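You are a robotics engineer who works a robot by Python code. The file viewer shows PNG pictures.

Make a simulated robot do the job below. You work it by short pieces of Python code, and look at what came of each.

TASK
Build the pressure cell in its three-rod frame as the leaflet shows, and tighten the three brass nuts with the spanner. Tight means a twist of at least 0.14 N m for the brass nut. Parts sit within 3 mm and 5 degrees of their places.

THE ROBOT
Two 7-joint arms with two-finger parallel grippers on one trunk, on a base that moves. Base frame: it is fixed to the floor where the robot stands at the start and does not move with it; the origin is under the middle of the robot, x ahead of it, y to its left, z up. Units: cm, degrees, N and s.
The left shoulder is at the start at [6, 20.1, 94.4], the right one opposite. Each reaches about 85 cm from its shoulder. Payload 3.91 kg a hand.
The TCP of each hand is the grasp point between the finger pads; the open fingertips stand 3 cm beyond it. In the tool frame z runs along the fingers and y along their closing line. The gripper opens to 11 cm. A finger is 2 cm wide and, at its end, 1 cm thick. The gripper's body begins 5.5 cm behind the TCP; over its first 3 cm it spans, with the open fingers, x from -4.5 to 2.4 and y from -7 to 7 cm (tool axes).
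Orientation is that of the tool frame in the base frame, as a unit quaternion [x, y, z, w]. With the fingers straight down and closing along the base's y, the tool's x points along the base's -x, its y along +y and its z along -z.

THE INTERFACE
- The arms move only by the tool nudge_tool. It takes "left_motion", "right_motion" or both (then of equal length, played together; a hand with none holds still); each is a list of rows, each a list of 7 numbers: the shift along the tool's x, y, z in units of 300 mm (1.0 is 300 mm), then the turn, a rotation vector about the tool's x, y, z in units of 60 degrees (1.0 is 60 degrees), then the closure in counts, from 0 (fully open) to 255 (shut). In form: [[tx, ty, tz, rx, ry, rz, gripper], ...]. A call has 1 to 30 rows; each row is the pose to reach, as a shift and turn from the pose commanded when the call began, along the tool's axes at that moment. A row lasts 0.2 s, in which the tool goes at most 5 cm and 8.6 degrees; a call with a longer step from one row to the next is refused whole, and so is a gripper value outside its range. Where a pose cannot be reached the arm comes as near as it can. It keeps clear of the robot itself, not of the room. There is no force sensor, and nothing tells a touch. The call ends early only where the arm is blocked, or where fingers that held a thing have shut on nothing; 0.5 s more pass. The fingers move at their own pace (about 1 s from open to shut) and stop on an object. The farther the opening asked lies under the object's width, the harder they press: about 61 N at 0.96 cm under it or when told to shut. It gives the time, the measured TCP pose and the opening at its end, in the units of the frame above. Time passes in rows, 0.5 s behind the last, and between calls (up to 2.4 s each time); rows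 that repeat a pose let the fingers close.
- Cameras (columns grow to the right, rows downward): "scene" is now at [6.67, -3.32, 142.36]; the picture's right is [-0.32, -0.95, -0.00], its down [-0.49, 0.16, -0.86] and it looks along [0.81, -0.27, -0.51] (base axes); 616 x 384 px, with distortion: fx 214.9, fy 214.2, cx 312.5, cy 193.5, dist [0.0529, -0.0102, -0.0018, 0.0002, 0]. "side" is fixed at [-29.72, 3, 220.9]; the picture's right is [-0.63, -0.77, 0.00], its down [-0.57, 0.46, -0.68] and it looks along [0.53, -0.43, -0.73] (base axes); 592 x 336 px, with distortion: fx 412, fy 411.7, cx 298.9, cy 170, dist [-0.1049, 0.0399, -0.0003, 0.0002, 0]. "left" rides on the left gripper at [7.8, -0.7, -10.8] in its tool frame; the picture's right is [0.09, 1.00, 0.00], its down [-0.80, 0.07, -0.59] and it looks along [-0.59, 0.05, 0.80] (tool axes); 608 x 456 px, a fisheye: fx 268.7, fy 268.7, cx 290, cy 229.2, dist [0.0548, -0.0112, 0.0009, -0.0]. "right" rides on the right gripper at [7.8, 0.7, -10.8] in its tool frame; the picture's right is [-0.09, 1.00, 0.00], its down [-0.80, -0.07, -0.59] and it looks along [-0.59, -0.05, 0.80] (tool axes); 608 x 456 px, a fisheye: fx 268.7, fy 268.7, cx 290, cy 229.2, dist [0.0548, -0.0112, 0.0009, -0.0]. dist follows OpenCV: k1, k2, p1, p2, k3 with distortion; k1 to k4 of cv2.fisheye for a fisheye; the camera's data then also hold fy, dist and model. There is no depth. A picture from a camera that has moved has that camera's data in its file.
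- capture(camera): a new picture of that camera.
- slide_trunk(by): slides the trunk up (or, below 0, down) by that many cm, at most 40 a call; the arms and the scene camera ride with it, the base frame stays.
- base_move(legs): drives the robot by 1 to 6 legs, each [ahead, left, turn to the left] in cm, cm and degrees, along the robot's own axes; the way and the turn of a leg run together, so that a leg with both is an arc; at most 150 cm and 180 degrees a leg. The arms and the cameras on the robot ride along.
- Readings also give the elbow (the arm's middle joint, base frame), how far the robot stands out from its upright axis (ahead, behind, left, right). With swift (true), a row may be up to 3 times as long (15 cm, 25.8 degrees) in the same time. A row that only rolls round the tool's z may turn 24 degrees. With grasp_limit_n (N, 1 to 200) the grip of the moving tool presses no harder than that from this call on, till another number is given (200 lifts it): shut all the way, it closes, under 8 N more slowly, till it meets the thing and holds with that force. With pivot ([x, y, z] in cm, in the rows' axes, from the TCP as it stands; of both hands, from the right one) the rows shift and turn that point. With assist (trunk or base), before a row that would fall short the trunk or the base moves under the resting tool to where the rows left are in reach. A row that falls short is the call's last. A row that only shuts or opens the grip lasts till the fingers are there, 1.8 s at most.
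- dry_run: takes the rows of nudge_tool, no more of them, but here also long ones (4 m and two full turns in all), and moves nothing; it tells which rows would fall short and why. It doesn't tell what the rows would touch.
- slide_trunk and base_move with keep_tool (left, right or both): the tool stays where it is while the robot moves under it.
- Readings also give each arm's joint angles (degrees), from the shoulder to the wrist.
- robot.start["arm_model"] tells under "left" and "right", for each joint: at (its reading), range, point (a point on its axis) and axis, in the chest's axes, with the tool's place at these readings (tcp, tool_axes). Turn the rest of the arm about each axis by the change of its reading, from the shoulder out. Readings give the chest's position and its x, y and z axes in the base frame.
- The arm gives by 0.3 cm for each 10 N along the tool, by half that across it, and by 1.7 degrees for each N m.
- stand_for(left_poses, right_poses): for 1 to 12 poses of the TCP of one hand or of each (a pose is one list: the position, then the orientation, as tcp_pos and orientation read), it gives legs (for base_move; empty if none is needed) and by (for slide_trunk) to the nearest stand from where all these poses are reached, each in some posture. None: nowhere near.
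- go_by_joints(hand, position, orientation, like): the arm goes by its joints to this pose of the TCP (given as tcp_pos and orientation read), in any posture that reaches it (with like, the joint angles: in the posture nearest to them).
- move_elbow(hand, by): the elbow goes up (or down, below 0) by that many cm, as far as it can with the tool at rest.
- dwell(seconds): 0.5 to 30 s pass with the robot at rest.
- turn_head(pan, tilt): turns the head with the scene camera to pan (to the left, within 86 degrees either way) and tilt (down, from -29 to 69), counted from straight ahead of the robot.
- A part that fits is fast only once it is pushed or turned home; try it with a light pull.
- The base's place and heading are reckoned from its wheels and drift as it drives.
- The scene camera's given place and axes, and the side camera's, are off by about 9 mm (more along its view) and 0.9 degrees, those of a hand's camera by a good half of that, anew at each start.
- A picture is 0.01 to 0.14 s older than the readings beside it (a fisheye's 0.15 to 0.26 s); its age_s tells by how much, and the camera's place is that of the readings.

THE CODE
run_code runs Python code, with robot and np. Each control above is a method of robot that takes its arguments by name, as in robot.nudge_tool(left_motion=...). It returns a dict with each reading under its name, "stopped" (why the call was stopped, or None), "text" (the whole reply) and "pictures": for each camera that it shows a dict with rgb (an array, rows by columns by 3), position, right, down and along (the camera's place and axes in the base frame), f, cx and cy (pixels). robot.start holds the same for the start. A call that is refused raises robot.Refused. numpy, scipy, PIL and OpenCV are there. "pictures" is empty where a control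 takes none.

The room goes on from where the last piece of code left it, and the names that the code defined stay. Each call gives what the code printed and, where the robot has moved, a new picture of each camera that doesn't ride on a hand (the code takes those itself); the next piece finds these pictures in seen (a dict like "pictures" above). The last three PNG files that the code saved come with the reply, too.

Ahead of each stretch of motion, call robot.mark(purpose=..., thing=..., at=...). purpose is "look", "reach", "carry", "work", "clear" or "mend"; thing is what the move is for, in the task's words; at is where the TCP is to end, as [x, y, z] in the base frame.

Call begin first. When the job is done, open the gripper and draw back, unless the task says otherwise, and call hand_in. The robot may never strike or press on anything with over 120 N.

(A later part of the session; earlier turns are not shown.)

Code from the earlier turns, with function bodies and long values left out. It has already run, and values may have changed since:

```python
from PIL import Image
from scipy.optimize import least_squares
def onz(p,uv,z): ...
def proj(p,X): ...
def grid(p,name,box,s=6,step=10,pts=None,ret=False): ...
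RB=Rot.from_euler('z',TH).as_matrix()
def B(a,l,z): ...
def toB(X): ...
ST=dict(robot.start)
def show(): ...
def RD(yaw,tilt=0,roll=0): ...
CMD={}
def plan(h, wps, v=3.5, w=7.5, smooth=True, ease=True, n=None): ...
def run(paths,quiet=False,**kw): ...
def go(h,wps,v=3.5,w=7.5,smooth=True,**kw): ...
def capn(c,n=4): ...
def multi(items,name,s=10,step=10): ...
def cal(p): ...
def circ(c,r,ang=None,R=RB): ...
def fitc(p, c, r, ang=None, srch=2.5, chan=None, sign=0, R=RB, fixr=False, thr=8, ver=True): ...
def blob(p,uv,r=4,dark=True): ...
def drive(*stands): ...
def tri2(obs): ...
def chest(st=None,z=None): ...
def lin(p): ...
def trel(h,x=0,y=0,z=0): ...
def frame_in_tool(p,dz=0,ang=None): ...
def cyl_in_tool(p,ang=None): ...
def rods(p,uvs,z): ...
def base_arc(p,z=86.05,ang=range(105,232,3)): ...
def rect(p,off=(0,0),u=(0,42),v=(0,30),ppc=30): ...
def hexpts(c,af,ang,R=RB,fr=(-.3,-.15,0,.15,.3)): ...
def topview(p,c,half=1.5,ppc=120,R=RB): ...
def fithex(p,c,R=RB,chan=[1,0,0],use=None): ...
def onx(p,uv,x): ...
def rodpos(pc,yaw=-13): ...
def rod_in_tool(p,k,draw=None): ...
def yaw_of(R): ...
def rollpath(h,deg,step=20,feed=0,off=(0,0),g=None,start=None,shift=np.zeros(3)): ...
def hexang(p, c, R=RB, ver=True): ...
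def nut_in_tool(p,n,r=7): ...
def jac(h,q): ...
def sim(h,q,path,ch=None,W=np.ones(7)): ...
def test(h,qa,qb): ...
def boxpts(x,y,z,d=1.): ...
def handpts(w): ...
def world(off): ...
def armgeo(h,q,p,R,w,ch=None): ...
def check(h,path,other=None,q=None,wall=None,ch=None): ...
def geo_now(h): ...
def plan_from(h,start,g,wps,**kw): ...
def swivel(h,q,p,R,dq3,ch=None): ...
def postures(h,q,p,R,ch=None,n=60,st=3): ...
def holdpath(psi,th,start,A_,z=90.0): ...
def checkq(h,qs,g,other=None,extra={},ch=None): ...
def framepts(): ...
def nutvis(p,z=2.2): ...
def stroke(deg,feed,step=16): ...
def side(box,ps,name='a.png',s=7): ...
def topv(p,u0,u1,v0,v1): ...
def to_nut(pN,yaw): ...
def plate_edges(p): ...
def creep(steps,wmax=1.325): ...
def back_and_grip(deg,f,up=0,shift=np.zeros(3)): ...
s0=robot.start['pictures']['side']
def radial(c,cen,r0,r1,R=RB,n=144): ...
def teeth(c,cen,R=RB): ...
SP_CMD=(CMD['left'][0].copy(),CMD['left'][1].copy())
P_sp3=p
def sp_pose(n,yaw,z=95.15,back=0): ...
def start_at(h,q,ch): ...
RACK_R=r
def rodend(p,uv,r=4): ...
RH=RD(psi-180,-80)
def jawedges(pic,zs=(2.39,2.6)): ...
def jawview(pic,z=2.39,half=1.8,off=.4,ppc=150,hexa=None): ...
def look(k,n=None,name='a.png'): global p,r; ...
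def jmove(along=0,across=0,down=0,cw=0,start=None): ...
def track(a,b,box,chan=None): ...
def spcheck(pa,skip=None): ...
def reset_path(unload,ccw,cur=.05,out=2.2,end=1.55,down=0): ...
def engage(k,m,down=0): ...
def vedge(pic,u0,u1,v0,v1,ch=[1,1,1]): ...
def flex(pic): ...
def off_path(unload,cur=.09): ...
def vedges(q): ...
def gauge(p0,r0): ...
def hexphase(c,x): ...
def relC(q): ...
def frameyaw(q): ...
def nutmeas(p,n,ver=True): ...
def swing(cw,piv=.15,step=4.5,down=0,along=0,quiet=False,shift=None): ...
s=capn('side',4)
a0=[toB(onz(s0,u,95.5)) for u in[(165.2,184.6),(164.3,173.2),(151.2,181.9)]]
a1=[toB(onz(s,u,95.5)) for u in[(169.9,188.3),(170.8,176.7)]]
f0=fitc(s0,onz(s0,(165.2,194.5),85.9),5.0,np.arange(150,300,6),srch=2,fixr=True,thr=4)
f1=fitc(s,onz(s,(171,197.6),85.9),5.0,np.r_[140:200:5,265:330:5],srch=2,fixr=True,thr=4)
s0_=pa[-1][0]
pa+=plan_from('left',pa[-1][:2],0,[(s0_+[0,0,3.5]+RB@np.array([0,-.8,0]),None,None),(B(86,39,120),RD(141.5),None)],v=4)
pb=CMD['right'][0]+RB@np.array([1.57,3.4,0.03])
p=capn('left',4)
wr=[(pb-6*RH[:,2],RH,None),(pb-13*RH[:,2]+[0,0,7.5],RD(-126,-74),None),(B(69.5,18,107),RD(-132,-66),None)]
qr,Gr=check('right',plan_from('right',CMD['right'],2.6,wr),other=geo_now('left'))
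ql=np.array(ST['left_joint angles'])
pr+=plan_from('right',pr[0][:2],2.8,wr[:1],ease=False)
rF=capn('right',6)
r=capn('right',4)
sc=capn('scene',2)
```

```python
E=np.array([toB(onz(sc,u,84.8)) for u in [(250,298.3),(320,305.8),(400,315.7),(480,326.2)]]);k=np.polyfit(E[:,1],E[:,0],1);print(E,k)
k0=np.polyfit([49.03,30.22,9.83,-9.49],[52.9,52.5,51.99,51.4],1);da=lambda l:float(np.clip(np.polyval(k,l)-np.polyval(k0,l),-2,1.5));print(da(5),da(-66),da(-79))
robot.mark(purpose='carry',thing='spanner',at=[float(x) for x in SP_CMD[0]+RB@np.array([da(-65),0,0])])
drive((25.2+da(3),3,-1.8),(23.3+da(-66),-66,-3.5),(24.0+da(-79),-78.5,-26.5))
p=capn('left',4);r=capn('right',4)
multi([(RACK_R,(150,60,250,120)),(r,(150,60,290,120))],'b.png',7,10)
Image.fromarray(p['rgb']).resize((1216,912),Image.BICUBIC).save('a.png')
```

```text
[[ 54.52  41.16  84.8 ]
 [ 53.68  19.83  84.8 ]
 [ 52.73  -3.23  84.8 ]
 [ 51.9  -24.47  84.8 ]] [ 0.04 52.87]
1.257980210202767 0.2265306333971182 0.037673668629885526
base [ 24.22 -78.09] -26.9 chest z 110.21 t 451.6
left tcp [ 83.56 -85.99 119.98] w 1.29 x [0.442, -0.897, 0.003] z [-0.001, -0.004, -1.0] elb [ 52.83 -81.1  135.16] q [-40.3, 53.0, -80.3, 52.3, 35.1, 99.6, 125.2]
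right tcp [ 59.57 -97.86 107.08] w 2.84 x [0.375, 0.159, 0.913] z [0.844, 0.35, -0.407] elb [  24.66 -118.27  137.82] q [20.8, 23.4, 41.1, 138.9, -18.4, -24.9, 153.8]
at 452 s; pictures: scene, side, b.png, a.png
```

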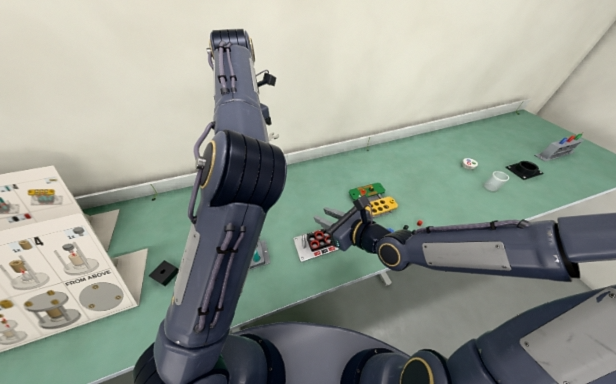

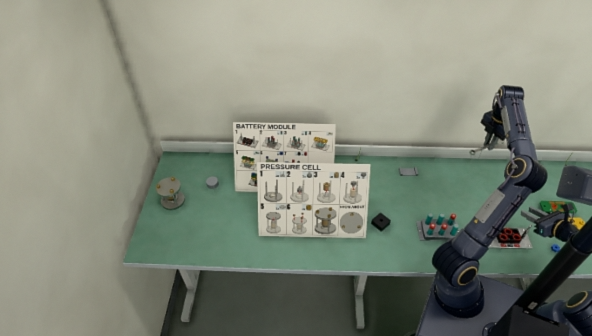

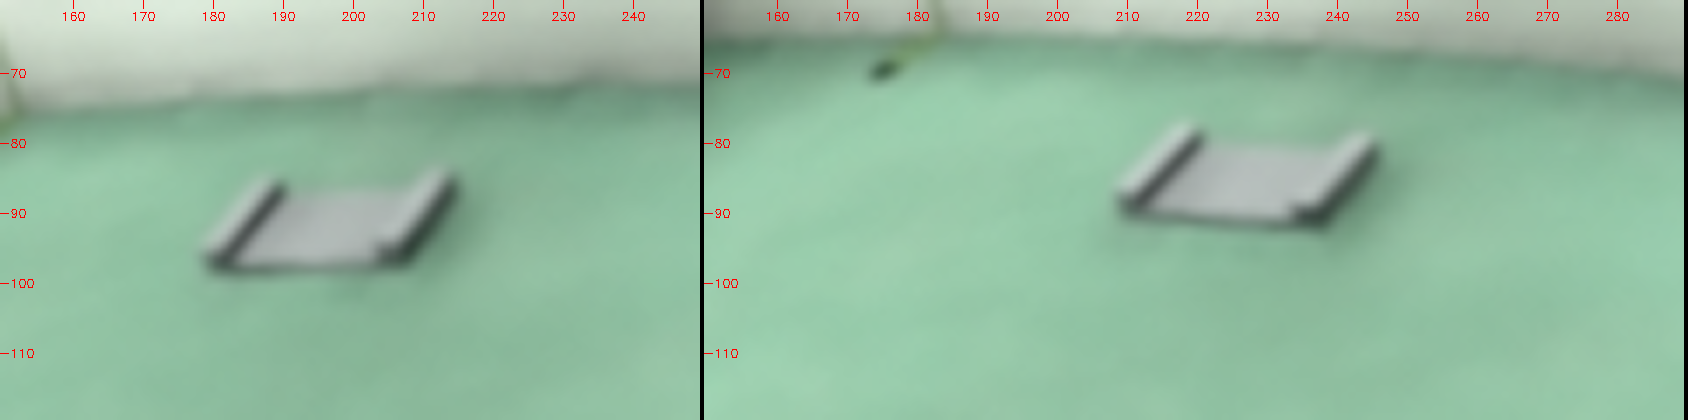

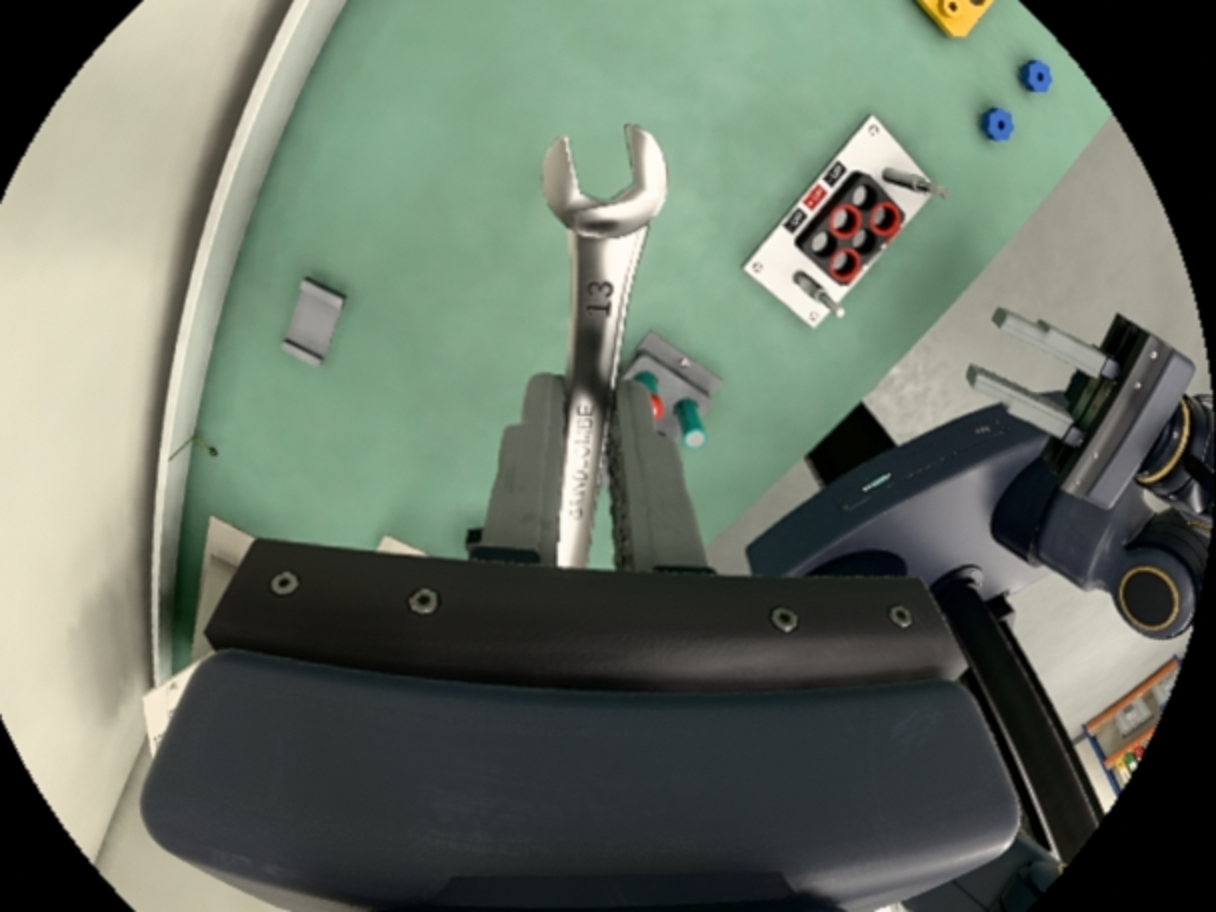

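```python
c=cal(p);d1=toB(onz(cal(r),(228.3,84.8),85.6)-onz(cal(RACK_R),(196.8,91.3),85.6))
cs=np.array([toB(onz(c,np.array(u)/2-.25,86.1)) for u in[(304,281),(344,299),(320,367),(282,348)]]);print(cs,cs.mean(0)-[100.3,-64.78,86.1],d1)
dd=(d1+cs.mean(0)-[100.3,-64.78,86.1])/2;dd[2]=0
tgt=SP_CMD[0]+RB@dd
wl=[(tgt+RB@np.array([-3.5,-4,14]),RD(97),None),(tgt+[0,0,2.2],RD(91.3),None)]
q_,_=check('left',plan('left',wl))
if q_[3]>22:
    robot.mark(purpose='carry',thing='spanner',at=[float(x) for x in tgt])
    go('left',wl,v=4.2);p=capn('left',4);r=capn('right',4)
    Image.fromarray(np.vstack([topview(cal(P_sp3),B(100.5,-65,86.1),10,50)[350:650],topview(cal(p),B(100.5,-65,86.1)+RB@dd,10,50)[350:650]])).resize((1500,900),Image.BICUBIC).save('a.png')
    grid(r,'b.png',(180,40,280,105),10,10)
```

```text
[[102.41 -69.05  86.1 ]
 [ 98.22 -69.21  86.1 ]
 [ 98.2  -61.32  86.1 ]
 [102.54 -61.36  86.1 ]] [ 0.04 -0.46  0.  ] [ 0.21 -0.78  0.  ]
{'bench': (3.2, 'fing', 12)}
  q end [  6.88  72.63 -63.27  35.72  42.41  77.28  81.77] min [-37.  54. -79.  36.  36.  77.  82.] max [  7.  73. -63.  54.  42.  98. 123.] elbow [ 70.43 -70.91 118.39]
left at [100.37 -65.78  91.13] err [-0.07  0.08  0.1 ] [-0.16  0.2   0.06] w 1.29 elb [ 70.47 -71.48 118.96] q [6.5, 71.6, -63.1, 37.8, 42.2, 76.7, 80.6]
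at 455 s; pictures: scene, side, a.png, b.png
```

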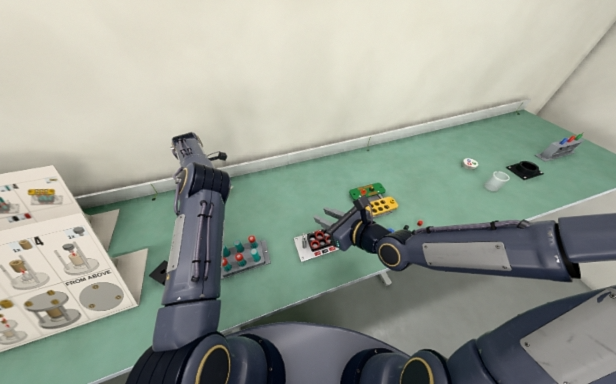

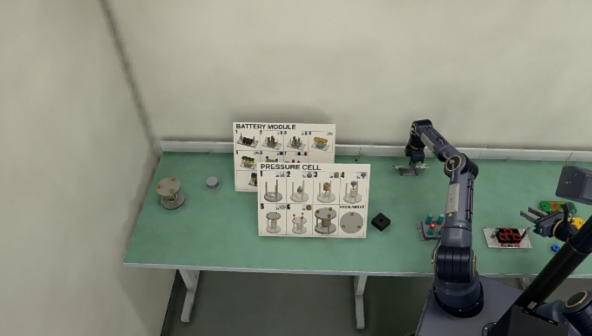

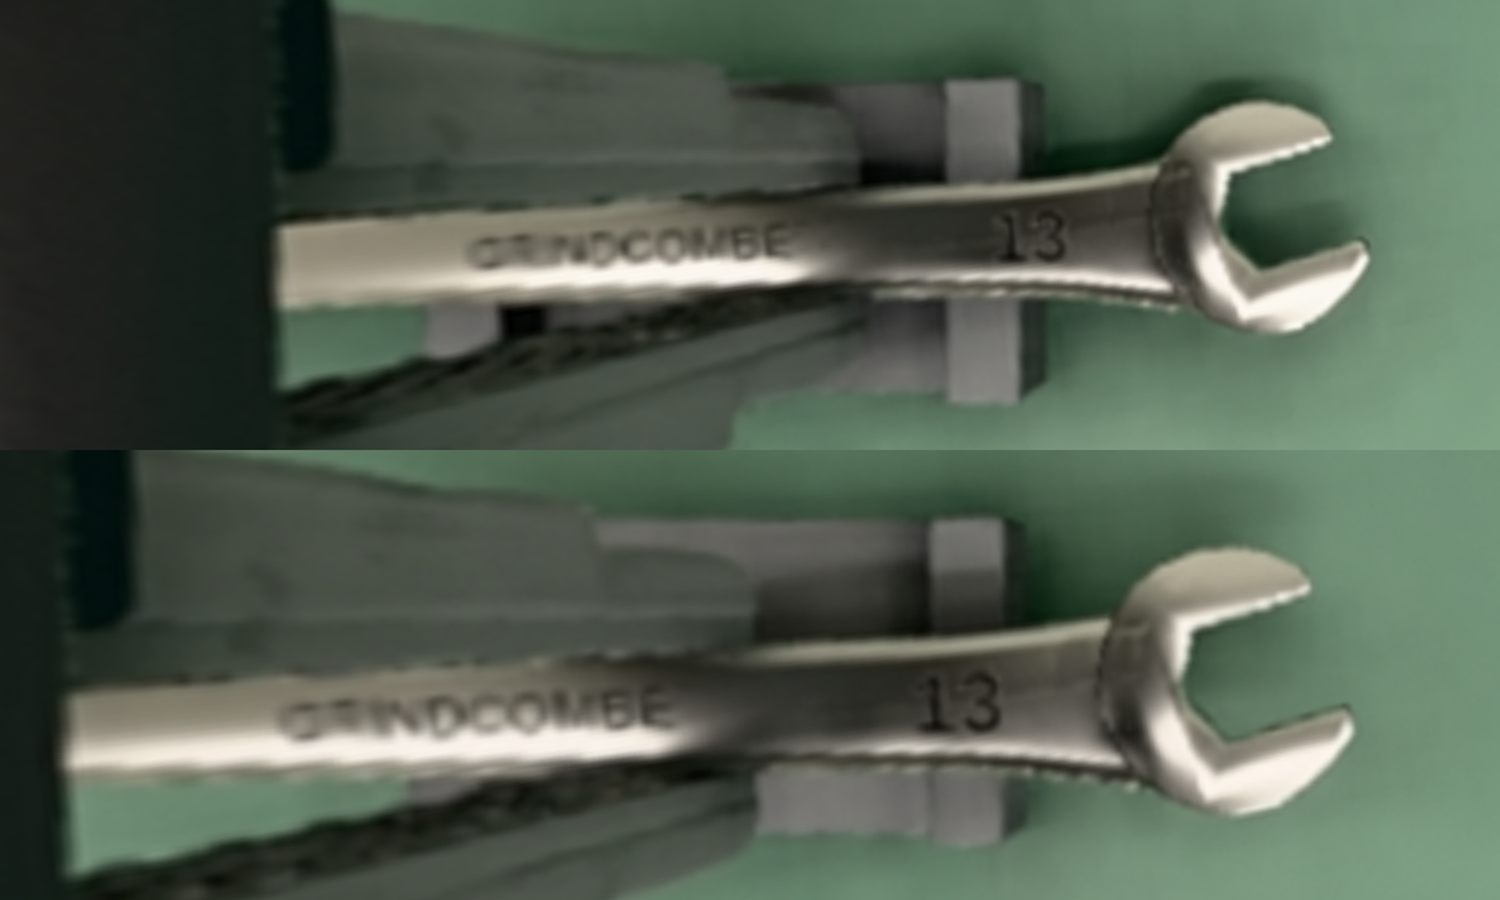

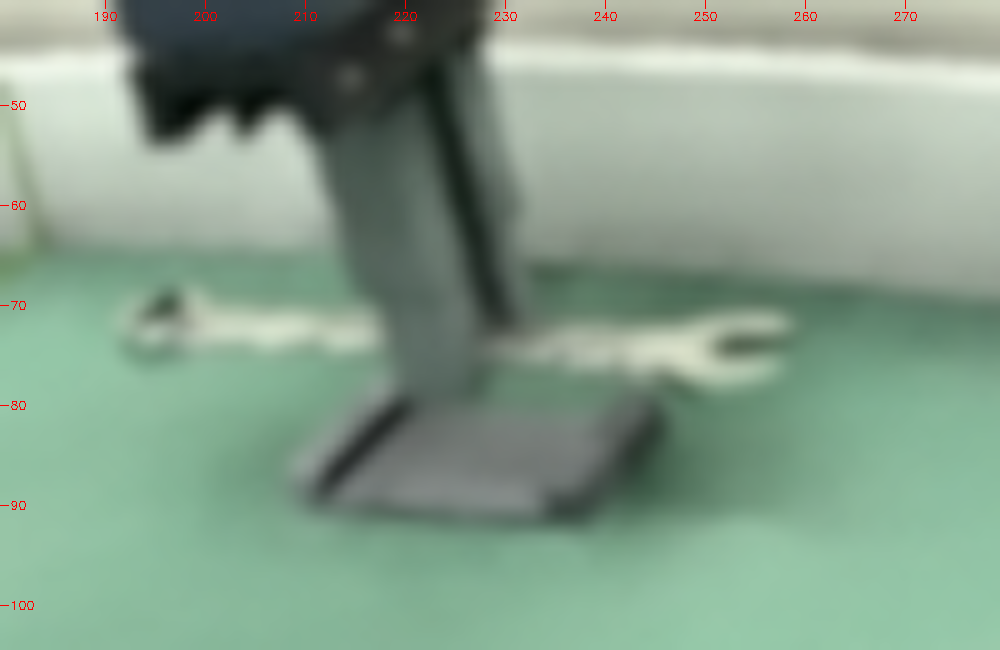

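```python
tgt2=tgt+RB@np.array([.17,.15,-.02])
go('left',[(tgt2,None,None)],v=.9)
p=capn('left',4);r=capn('right',4)
multi([(P_sp3,(240,40,350,290)),(p,(240,40,350,290))],'a.png',4,20);grid(r,'b.png',(180,45,280,105),10,10)
```

```text
left at [100.63 -65.65  88.8 ] err [ 0.02  0.06 -0.01] [-0.16  0.2   0.06] w 1.29 elb [ 70.79 -71.19 117.83] q [7.9, 73.7, -62.2, 36.8, 42.4, 75.0, 80.7]
at 456 s; pictures: scene, side, a.png, b.png
```

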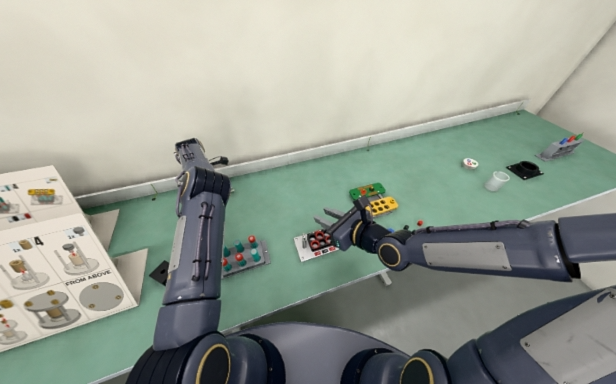

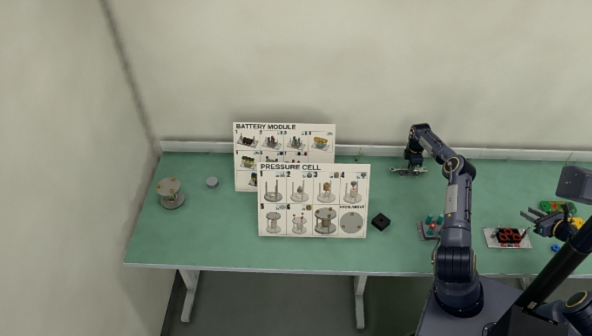

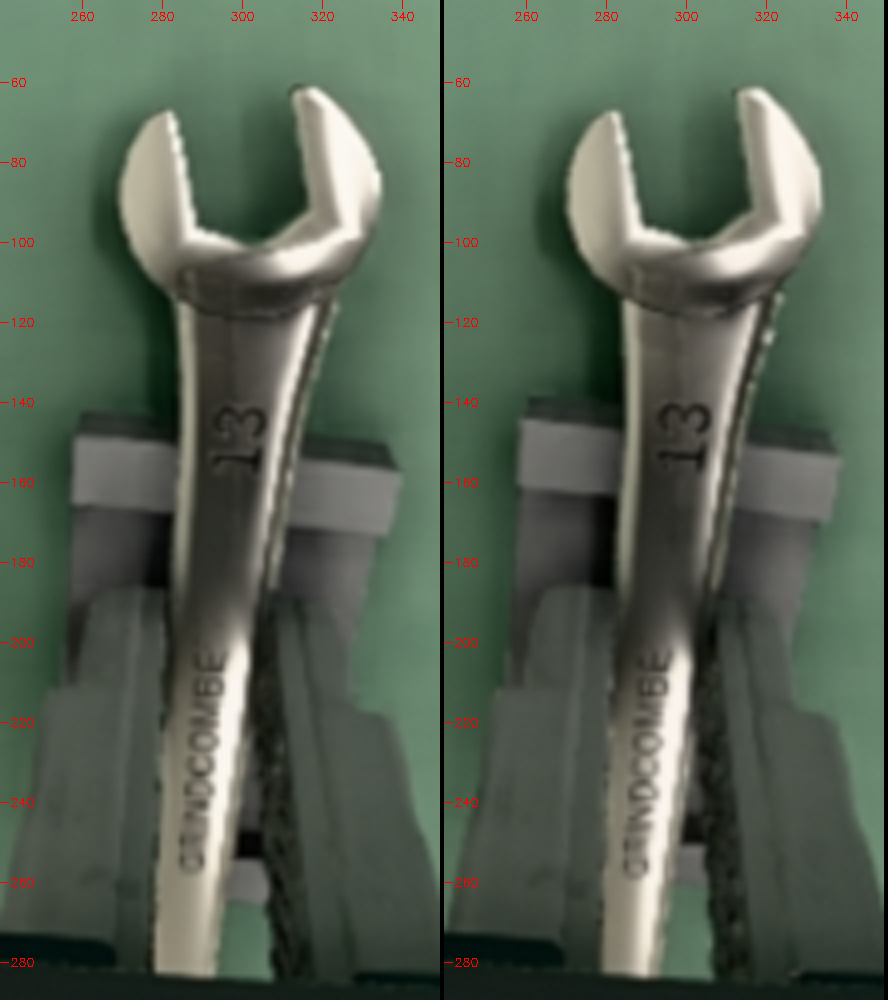

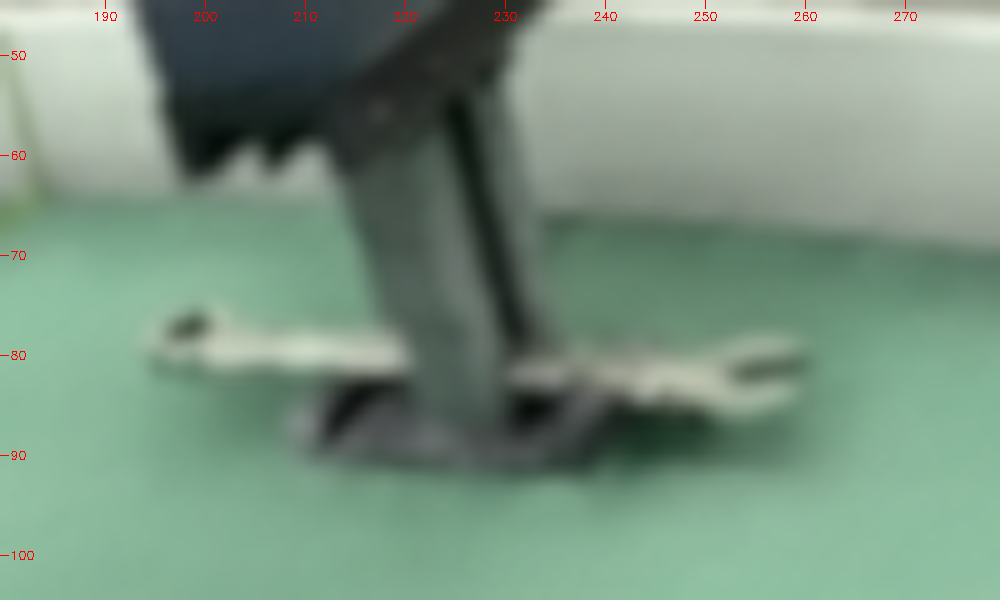

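```python
go('left',[(tgt2-[0,0,.25],None,None)])
p1=capn('left',2)
robot.mark(purpose='clear',thing='spanner',at=[float(x) for x in B(88,-71,108)])
t0=CMD['left'][0]
pa=[(*CMD['left'],3.2)]+plan_from('left',CMD['left'],3.2,[(t0+[0,0,4],None,3.2),(B(88,-71,108),None,6)],v=4)
run({'left':pa});show()
p=capn('left',4);r=capn('right',4);s=capn('side',6)
multi([(p1,(240,40,350,290))],'c.png',3,20);grid(r,'b.png',(180,45,280,105),10,10)
Image.fromarray(np.vstack([s0['rgb'][110:270,120:592],s['rgb'][110:270,120:592]])).resize((1888,1280),Image.BICUBIC).save('a.png')
```

```text
left at [100.65 -65.63  88.75] err [0.04 0.08 0.19] [-0.27  0.24  0.06] w 1.29 elb [ 70.61 -71.14 117.56] q [8.0, 73.7, -62.0, 36.6, 42.5, 75.0, 80.7]
left at [ 87.79 -70.91 108.05] err [-0.21  0.09  0.05] [ 0.05  0.1  -0.05] w 6.09 elb [ 57.9  -76.53 135.32] q [-26.9, 49.4, -74.6, 71.4, 31.3, 78.4, 80.5]
base [ 24.22 -78.08] -26.8 chest z 110.24 t 459.5
left tcp [ 87.79 -70.91 108.05] w 6.09 x [0.022, -1.0, -0.001] z [-0.002, 0.001, -1.0] elb [ 57.9  -76.53 135.32] q [-26.9, 49.4, -74.6, 71.4, 31.3, 78.4, 80.5]
right tcp [ 59.58 -97.92 107.07] w 2.84 x [0.373, 0.16, 0.914] z [0.843, 0.354, -0.406] elb [  25.15 -118.21  138.2 ] q [20.8, 23.4, 41.1, 138.9, -18.4, -25.0, 153.8]
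at 460 s; pictures: scene, side, c.png, b.png, a.png
```

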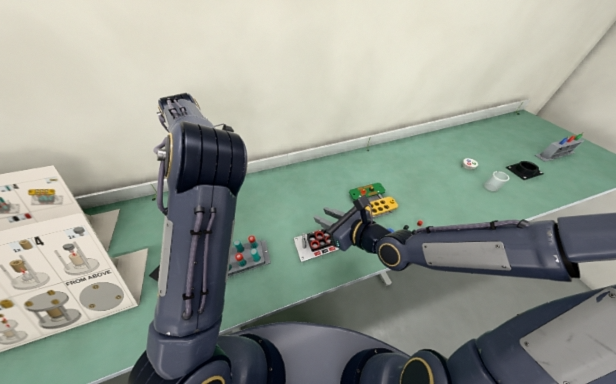

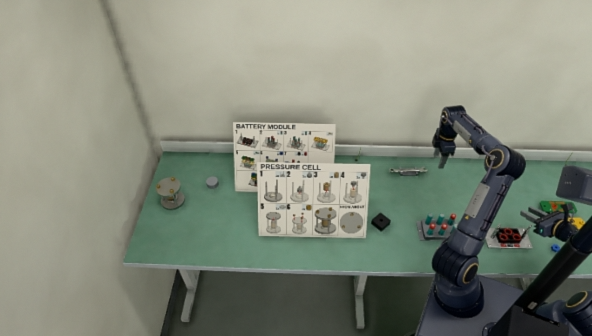

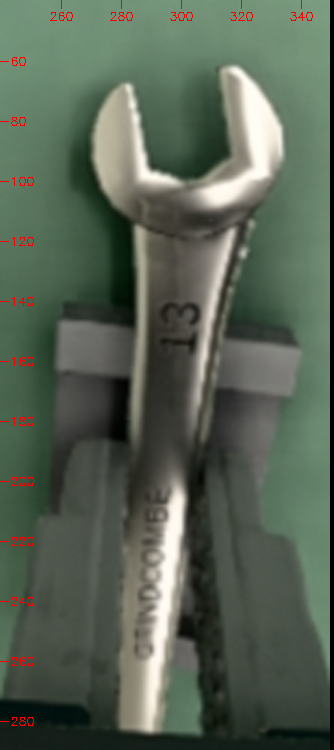

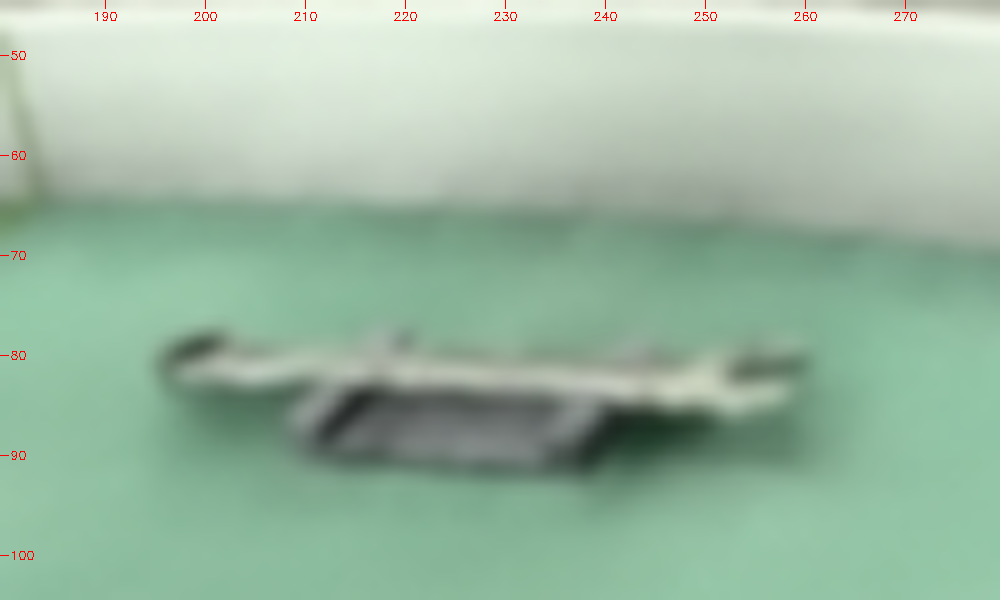

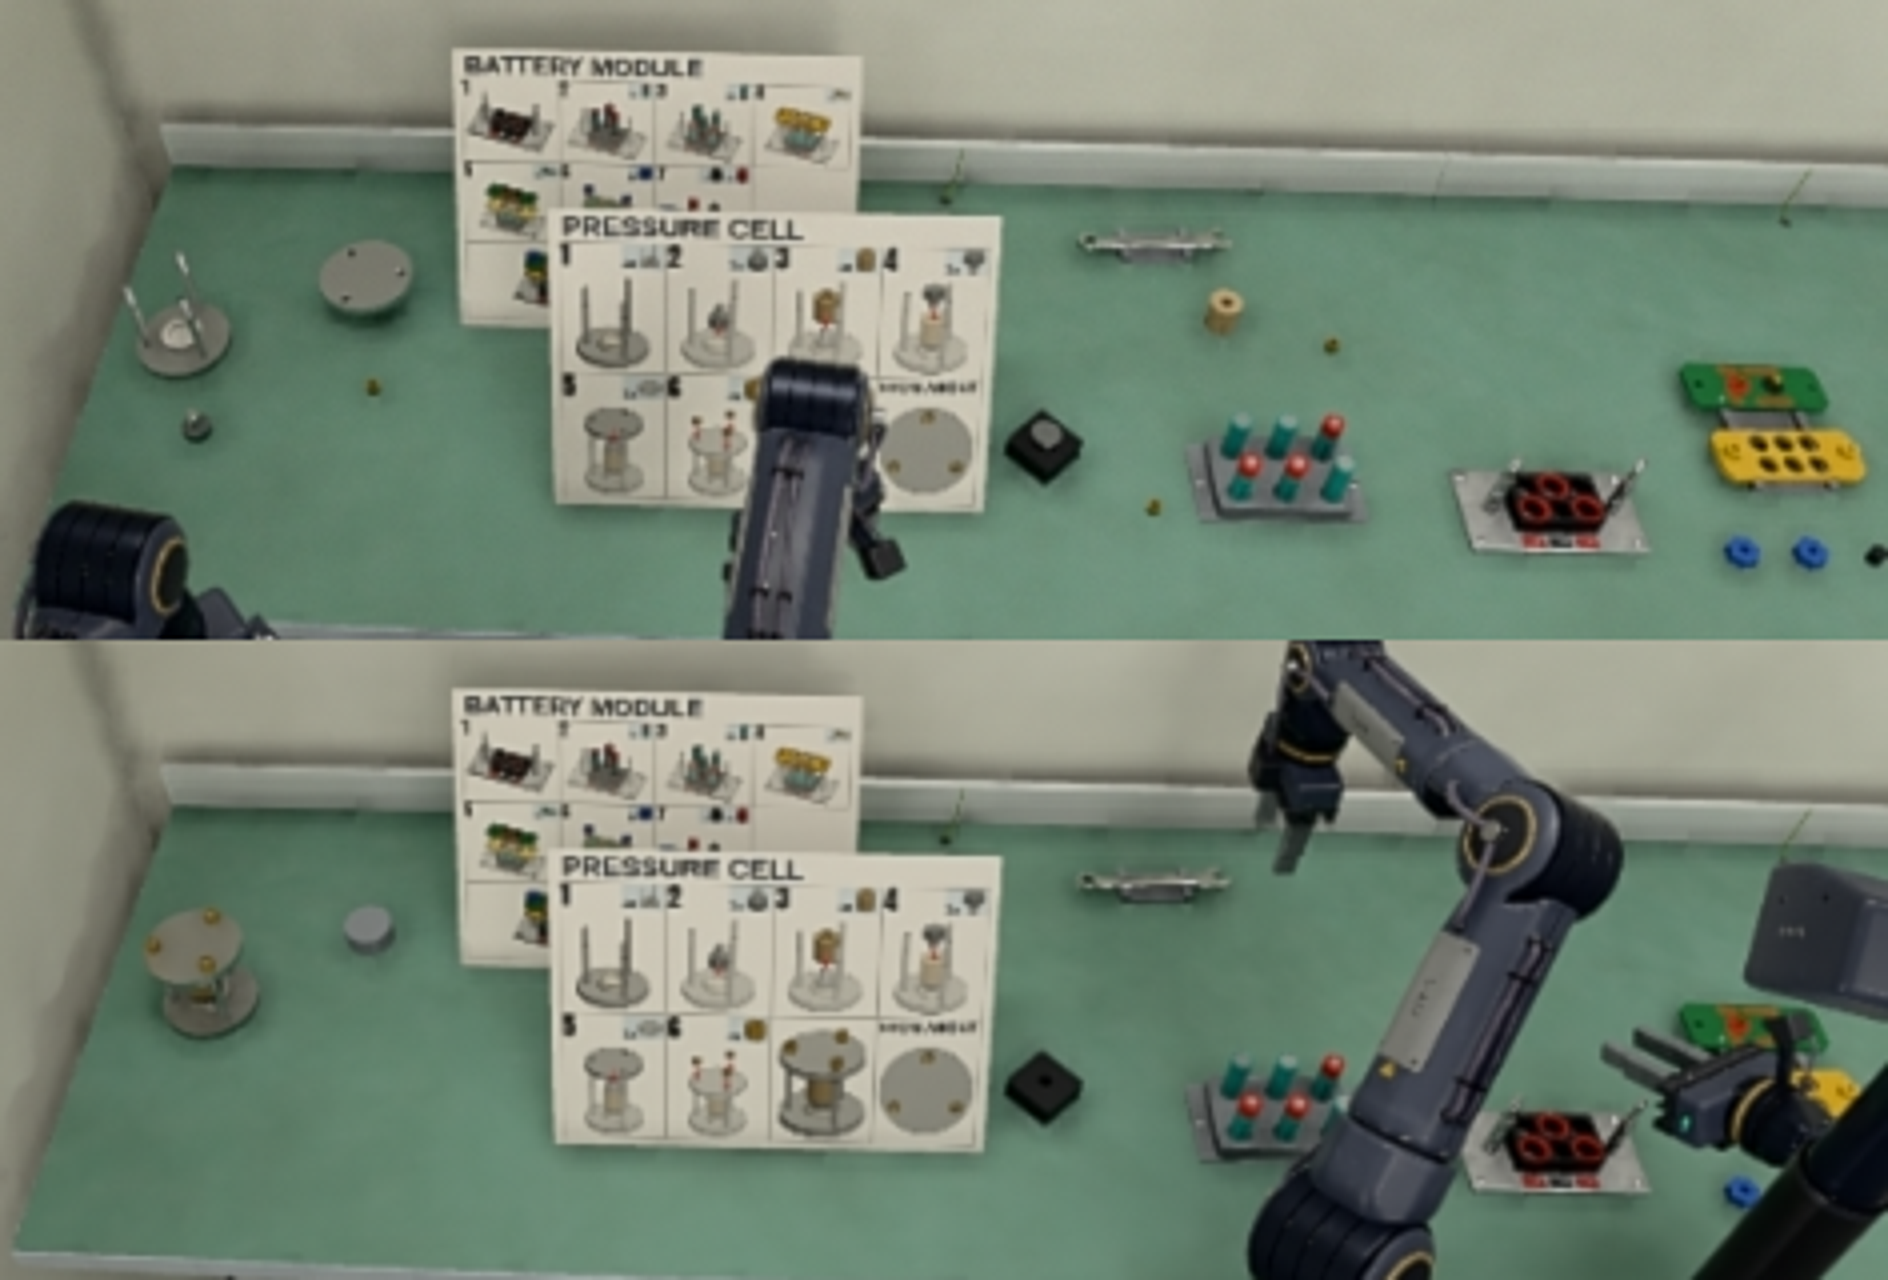

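```python
s=capn('side',8)
f0=fitc(s0,onz(s0,(165.2,194.3),85.9),5.0,np.arange(120,340,6),srch=2,fixr=True,thr=4);f1=fitc(s,onz(s,(172.2,199.3),85.9),5.0,np.arange(130,330,6),srch=2,fixr=True,thr=4);d=toB(f1[0]-f0[0]);print(d,np.linalg.norm(d))
q=dict(s);im=s['rgb'].astype(float);q['rgb']=np.repeat(np.clip(im[...,0:1]-im[...,2:3],0,255),3,2)
us=[blob(q,u,3,dark=False) for u in[(171.3,190.7),(172.5,178.6),(158,185.8)]];a1=np.array([toB(onz(s,u,95.1)) for u in us]);a0=np.array(a0)
print(us,a1.mean(0)-a0.mean(0),np.linalg.norm((a1.mean(0)-a0.mean(0))[:2]))
z0=(a0-a0.mean(0))@[1,1j,0];z1=(a1-a1.mean(0))@[1,1j,0];print('turn',np.degrees(np.angle((z1*z0.conj()).sum())),abs(z0),abs(z1))
multi([(s0,(140,160,200,215),proj(s0,circ(f0[0],5))),(s,(140,160,200,215),proj(s,circ(f1[0],5)))],'b.png',12,10)
cF=cal(rF);print('nut A after release (right cam)',toB(onz(cF,(276.8,81.5),95.6)))
```

```text
circle [85.785, 43.816, 85.9] r 5.0 n 37 med 0.11 uv [165.34 194.04]
  circle [83.351, 40.235, 85.9] r 5.0 n 27 med 0.09 uv [172.08 198.7 ]
[-2.43 -3.58  0.  ] 4.329687873821408
[array([171.35, 190.96]), array([172.47, 178.96]), array([157.81, 186.25])] [-2.52 -3.51 -0.4 ] 4.322890069275299
turn -9.078079296541551 [3.72 3.83 3.72] [3.81 3.79 3.84]
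nut A after release (right cam) [81.88 36.07 95.6 ]
at 460 s; pictures: b.png
```

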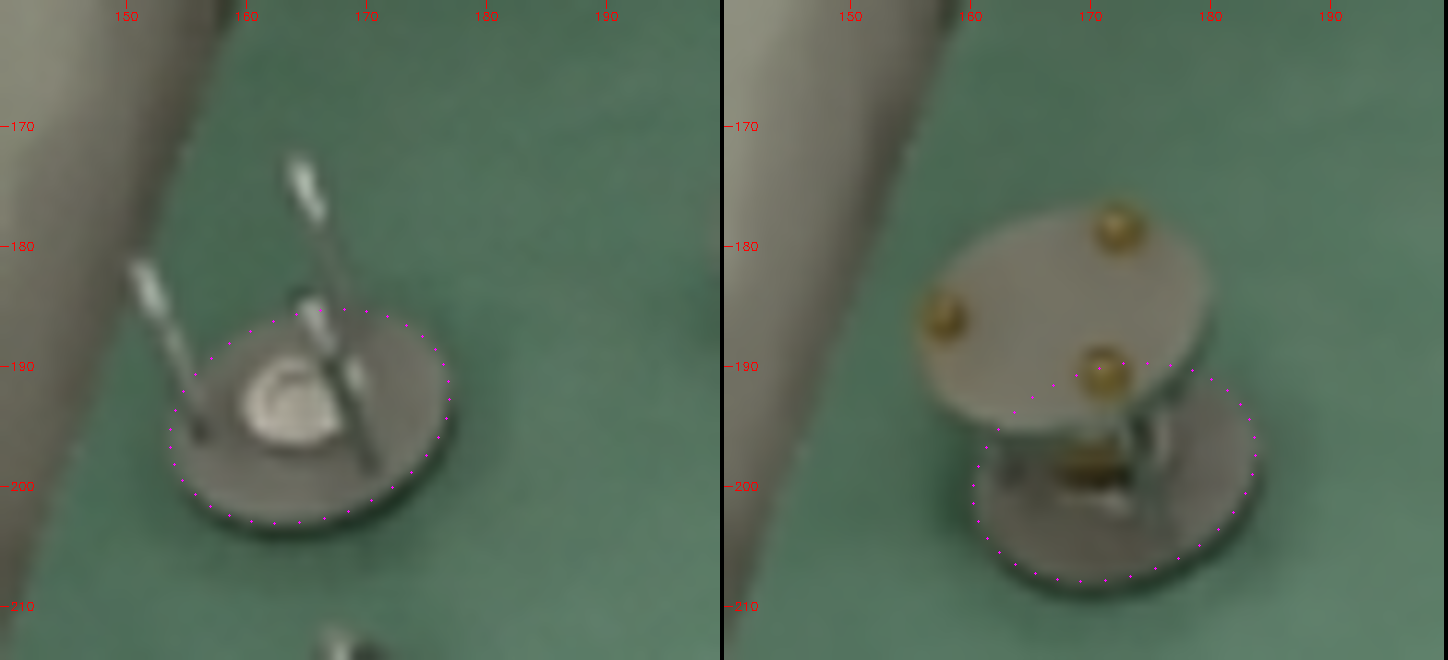

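```python
c=cal(rF)
obs=np.array([(276.8,81.8),(259.2,58.4),(360.6,57.4)])
def nuts(x): return np.array([B(x[0]+3.81*np.cos(a),x[1]+3.81*np.sin(a),x[3]) for a in np.radians(np.array([240,120,0])+x[2])])
o=least_squares(lambda x:(proj(c,nuts(x))-obs).ravel(),[84.8,38.2,-24,95.6]);x=o.x;print(x,o.fun.round(2))
cen=lambda z:B(x[0],x[1],z+x[3]-95.6)
pts=np.vstack([circ(cen(94.4),5),circ(cen(93.4),5),circ(cen(85.95),5),circ(cen(86.9),1.5),circ(cen(89),1.5),circ(cen(91.5),1.5)])
grid(c,'a.png',(205,40,395,240),6,20,proj(c,pts))
```

```text
[ 84.68  38.04 -22.26  95.7 ] [ 0.03  0.12 -0.01 -0.26 -0.05  0.07]
at 460 s; pictures: a.png
```

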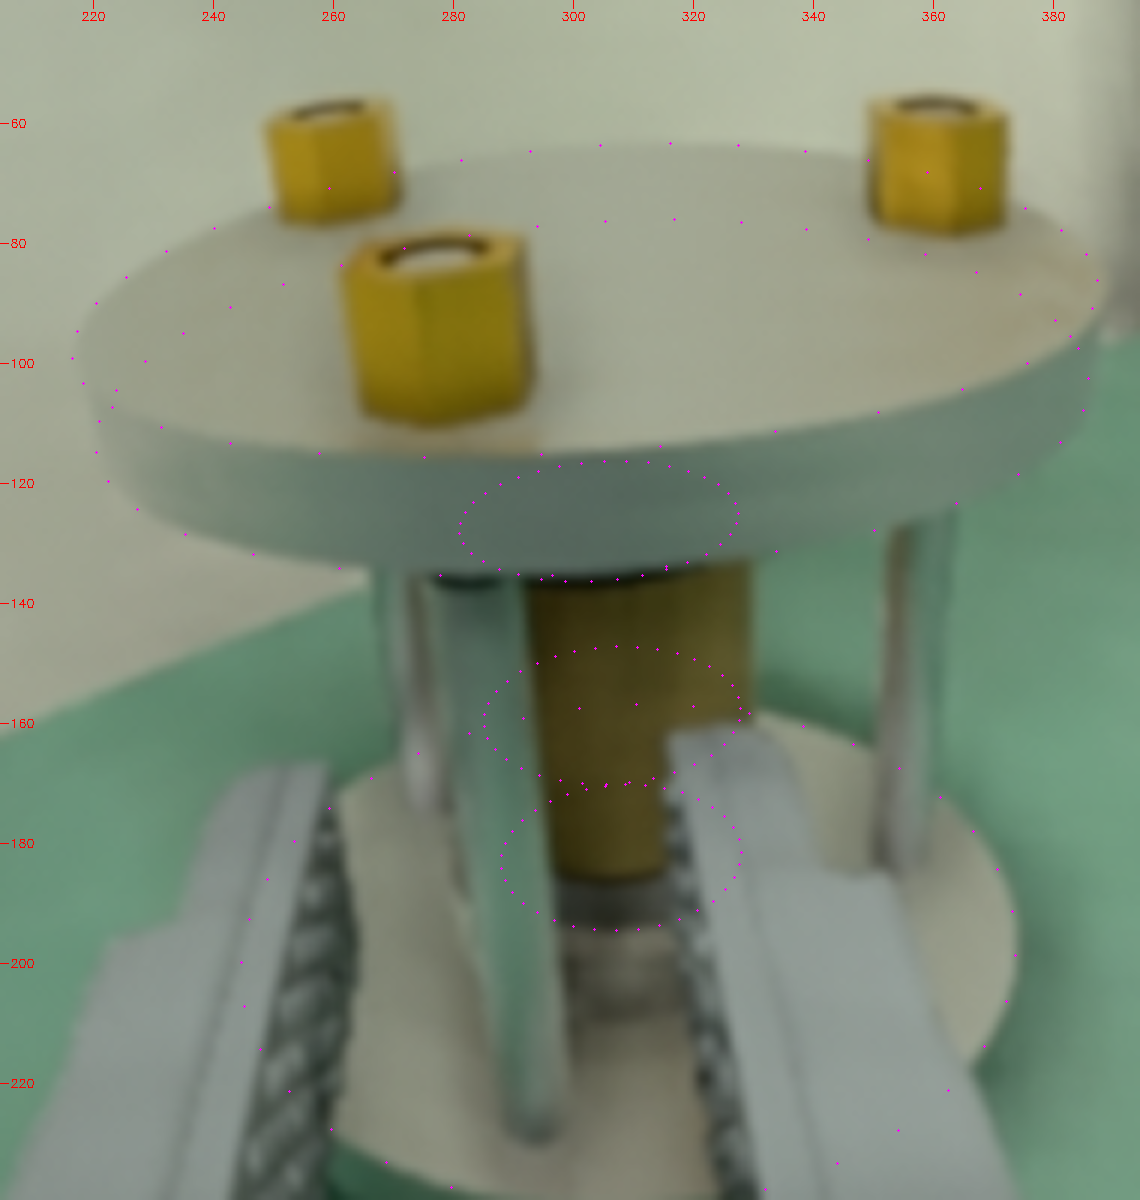

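Request:
hand_in()

```text
Handed in.
```

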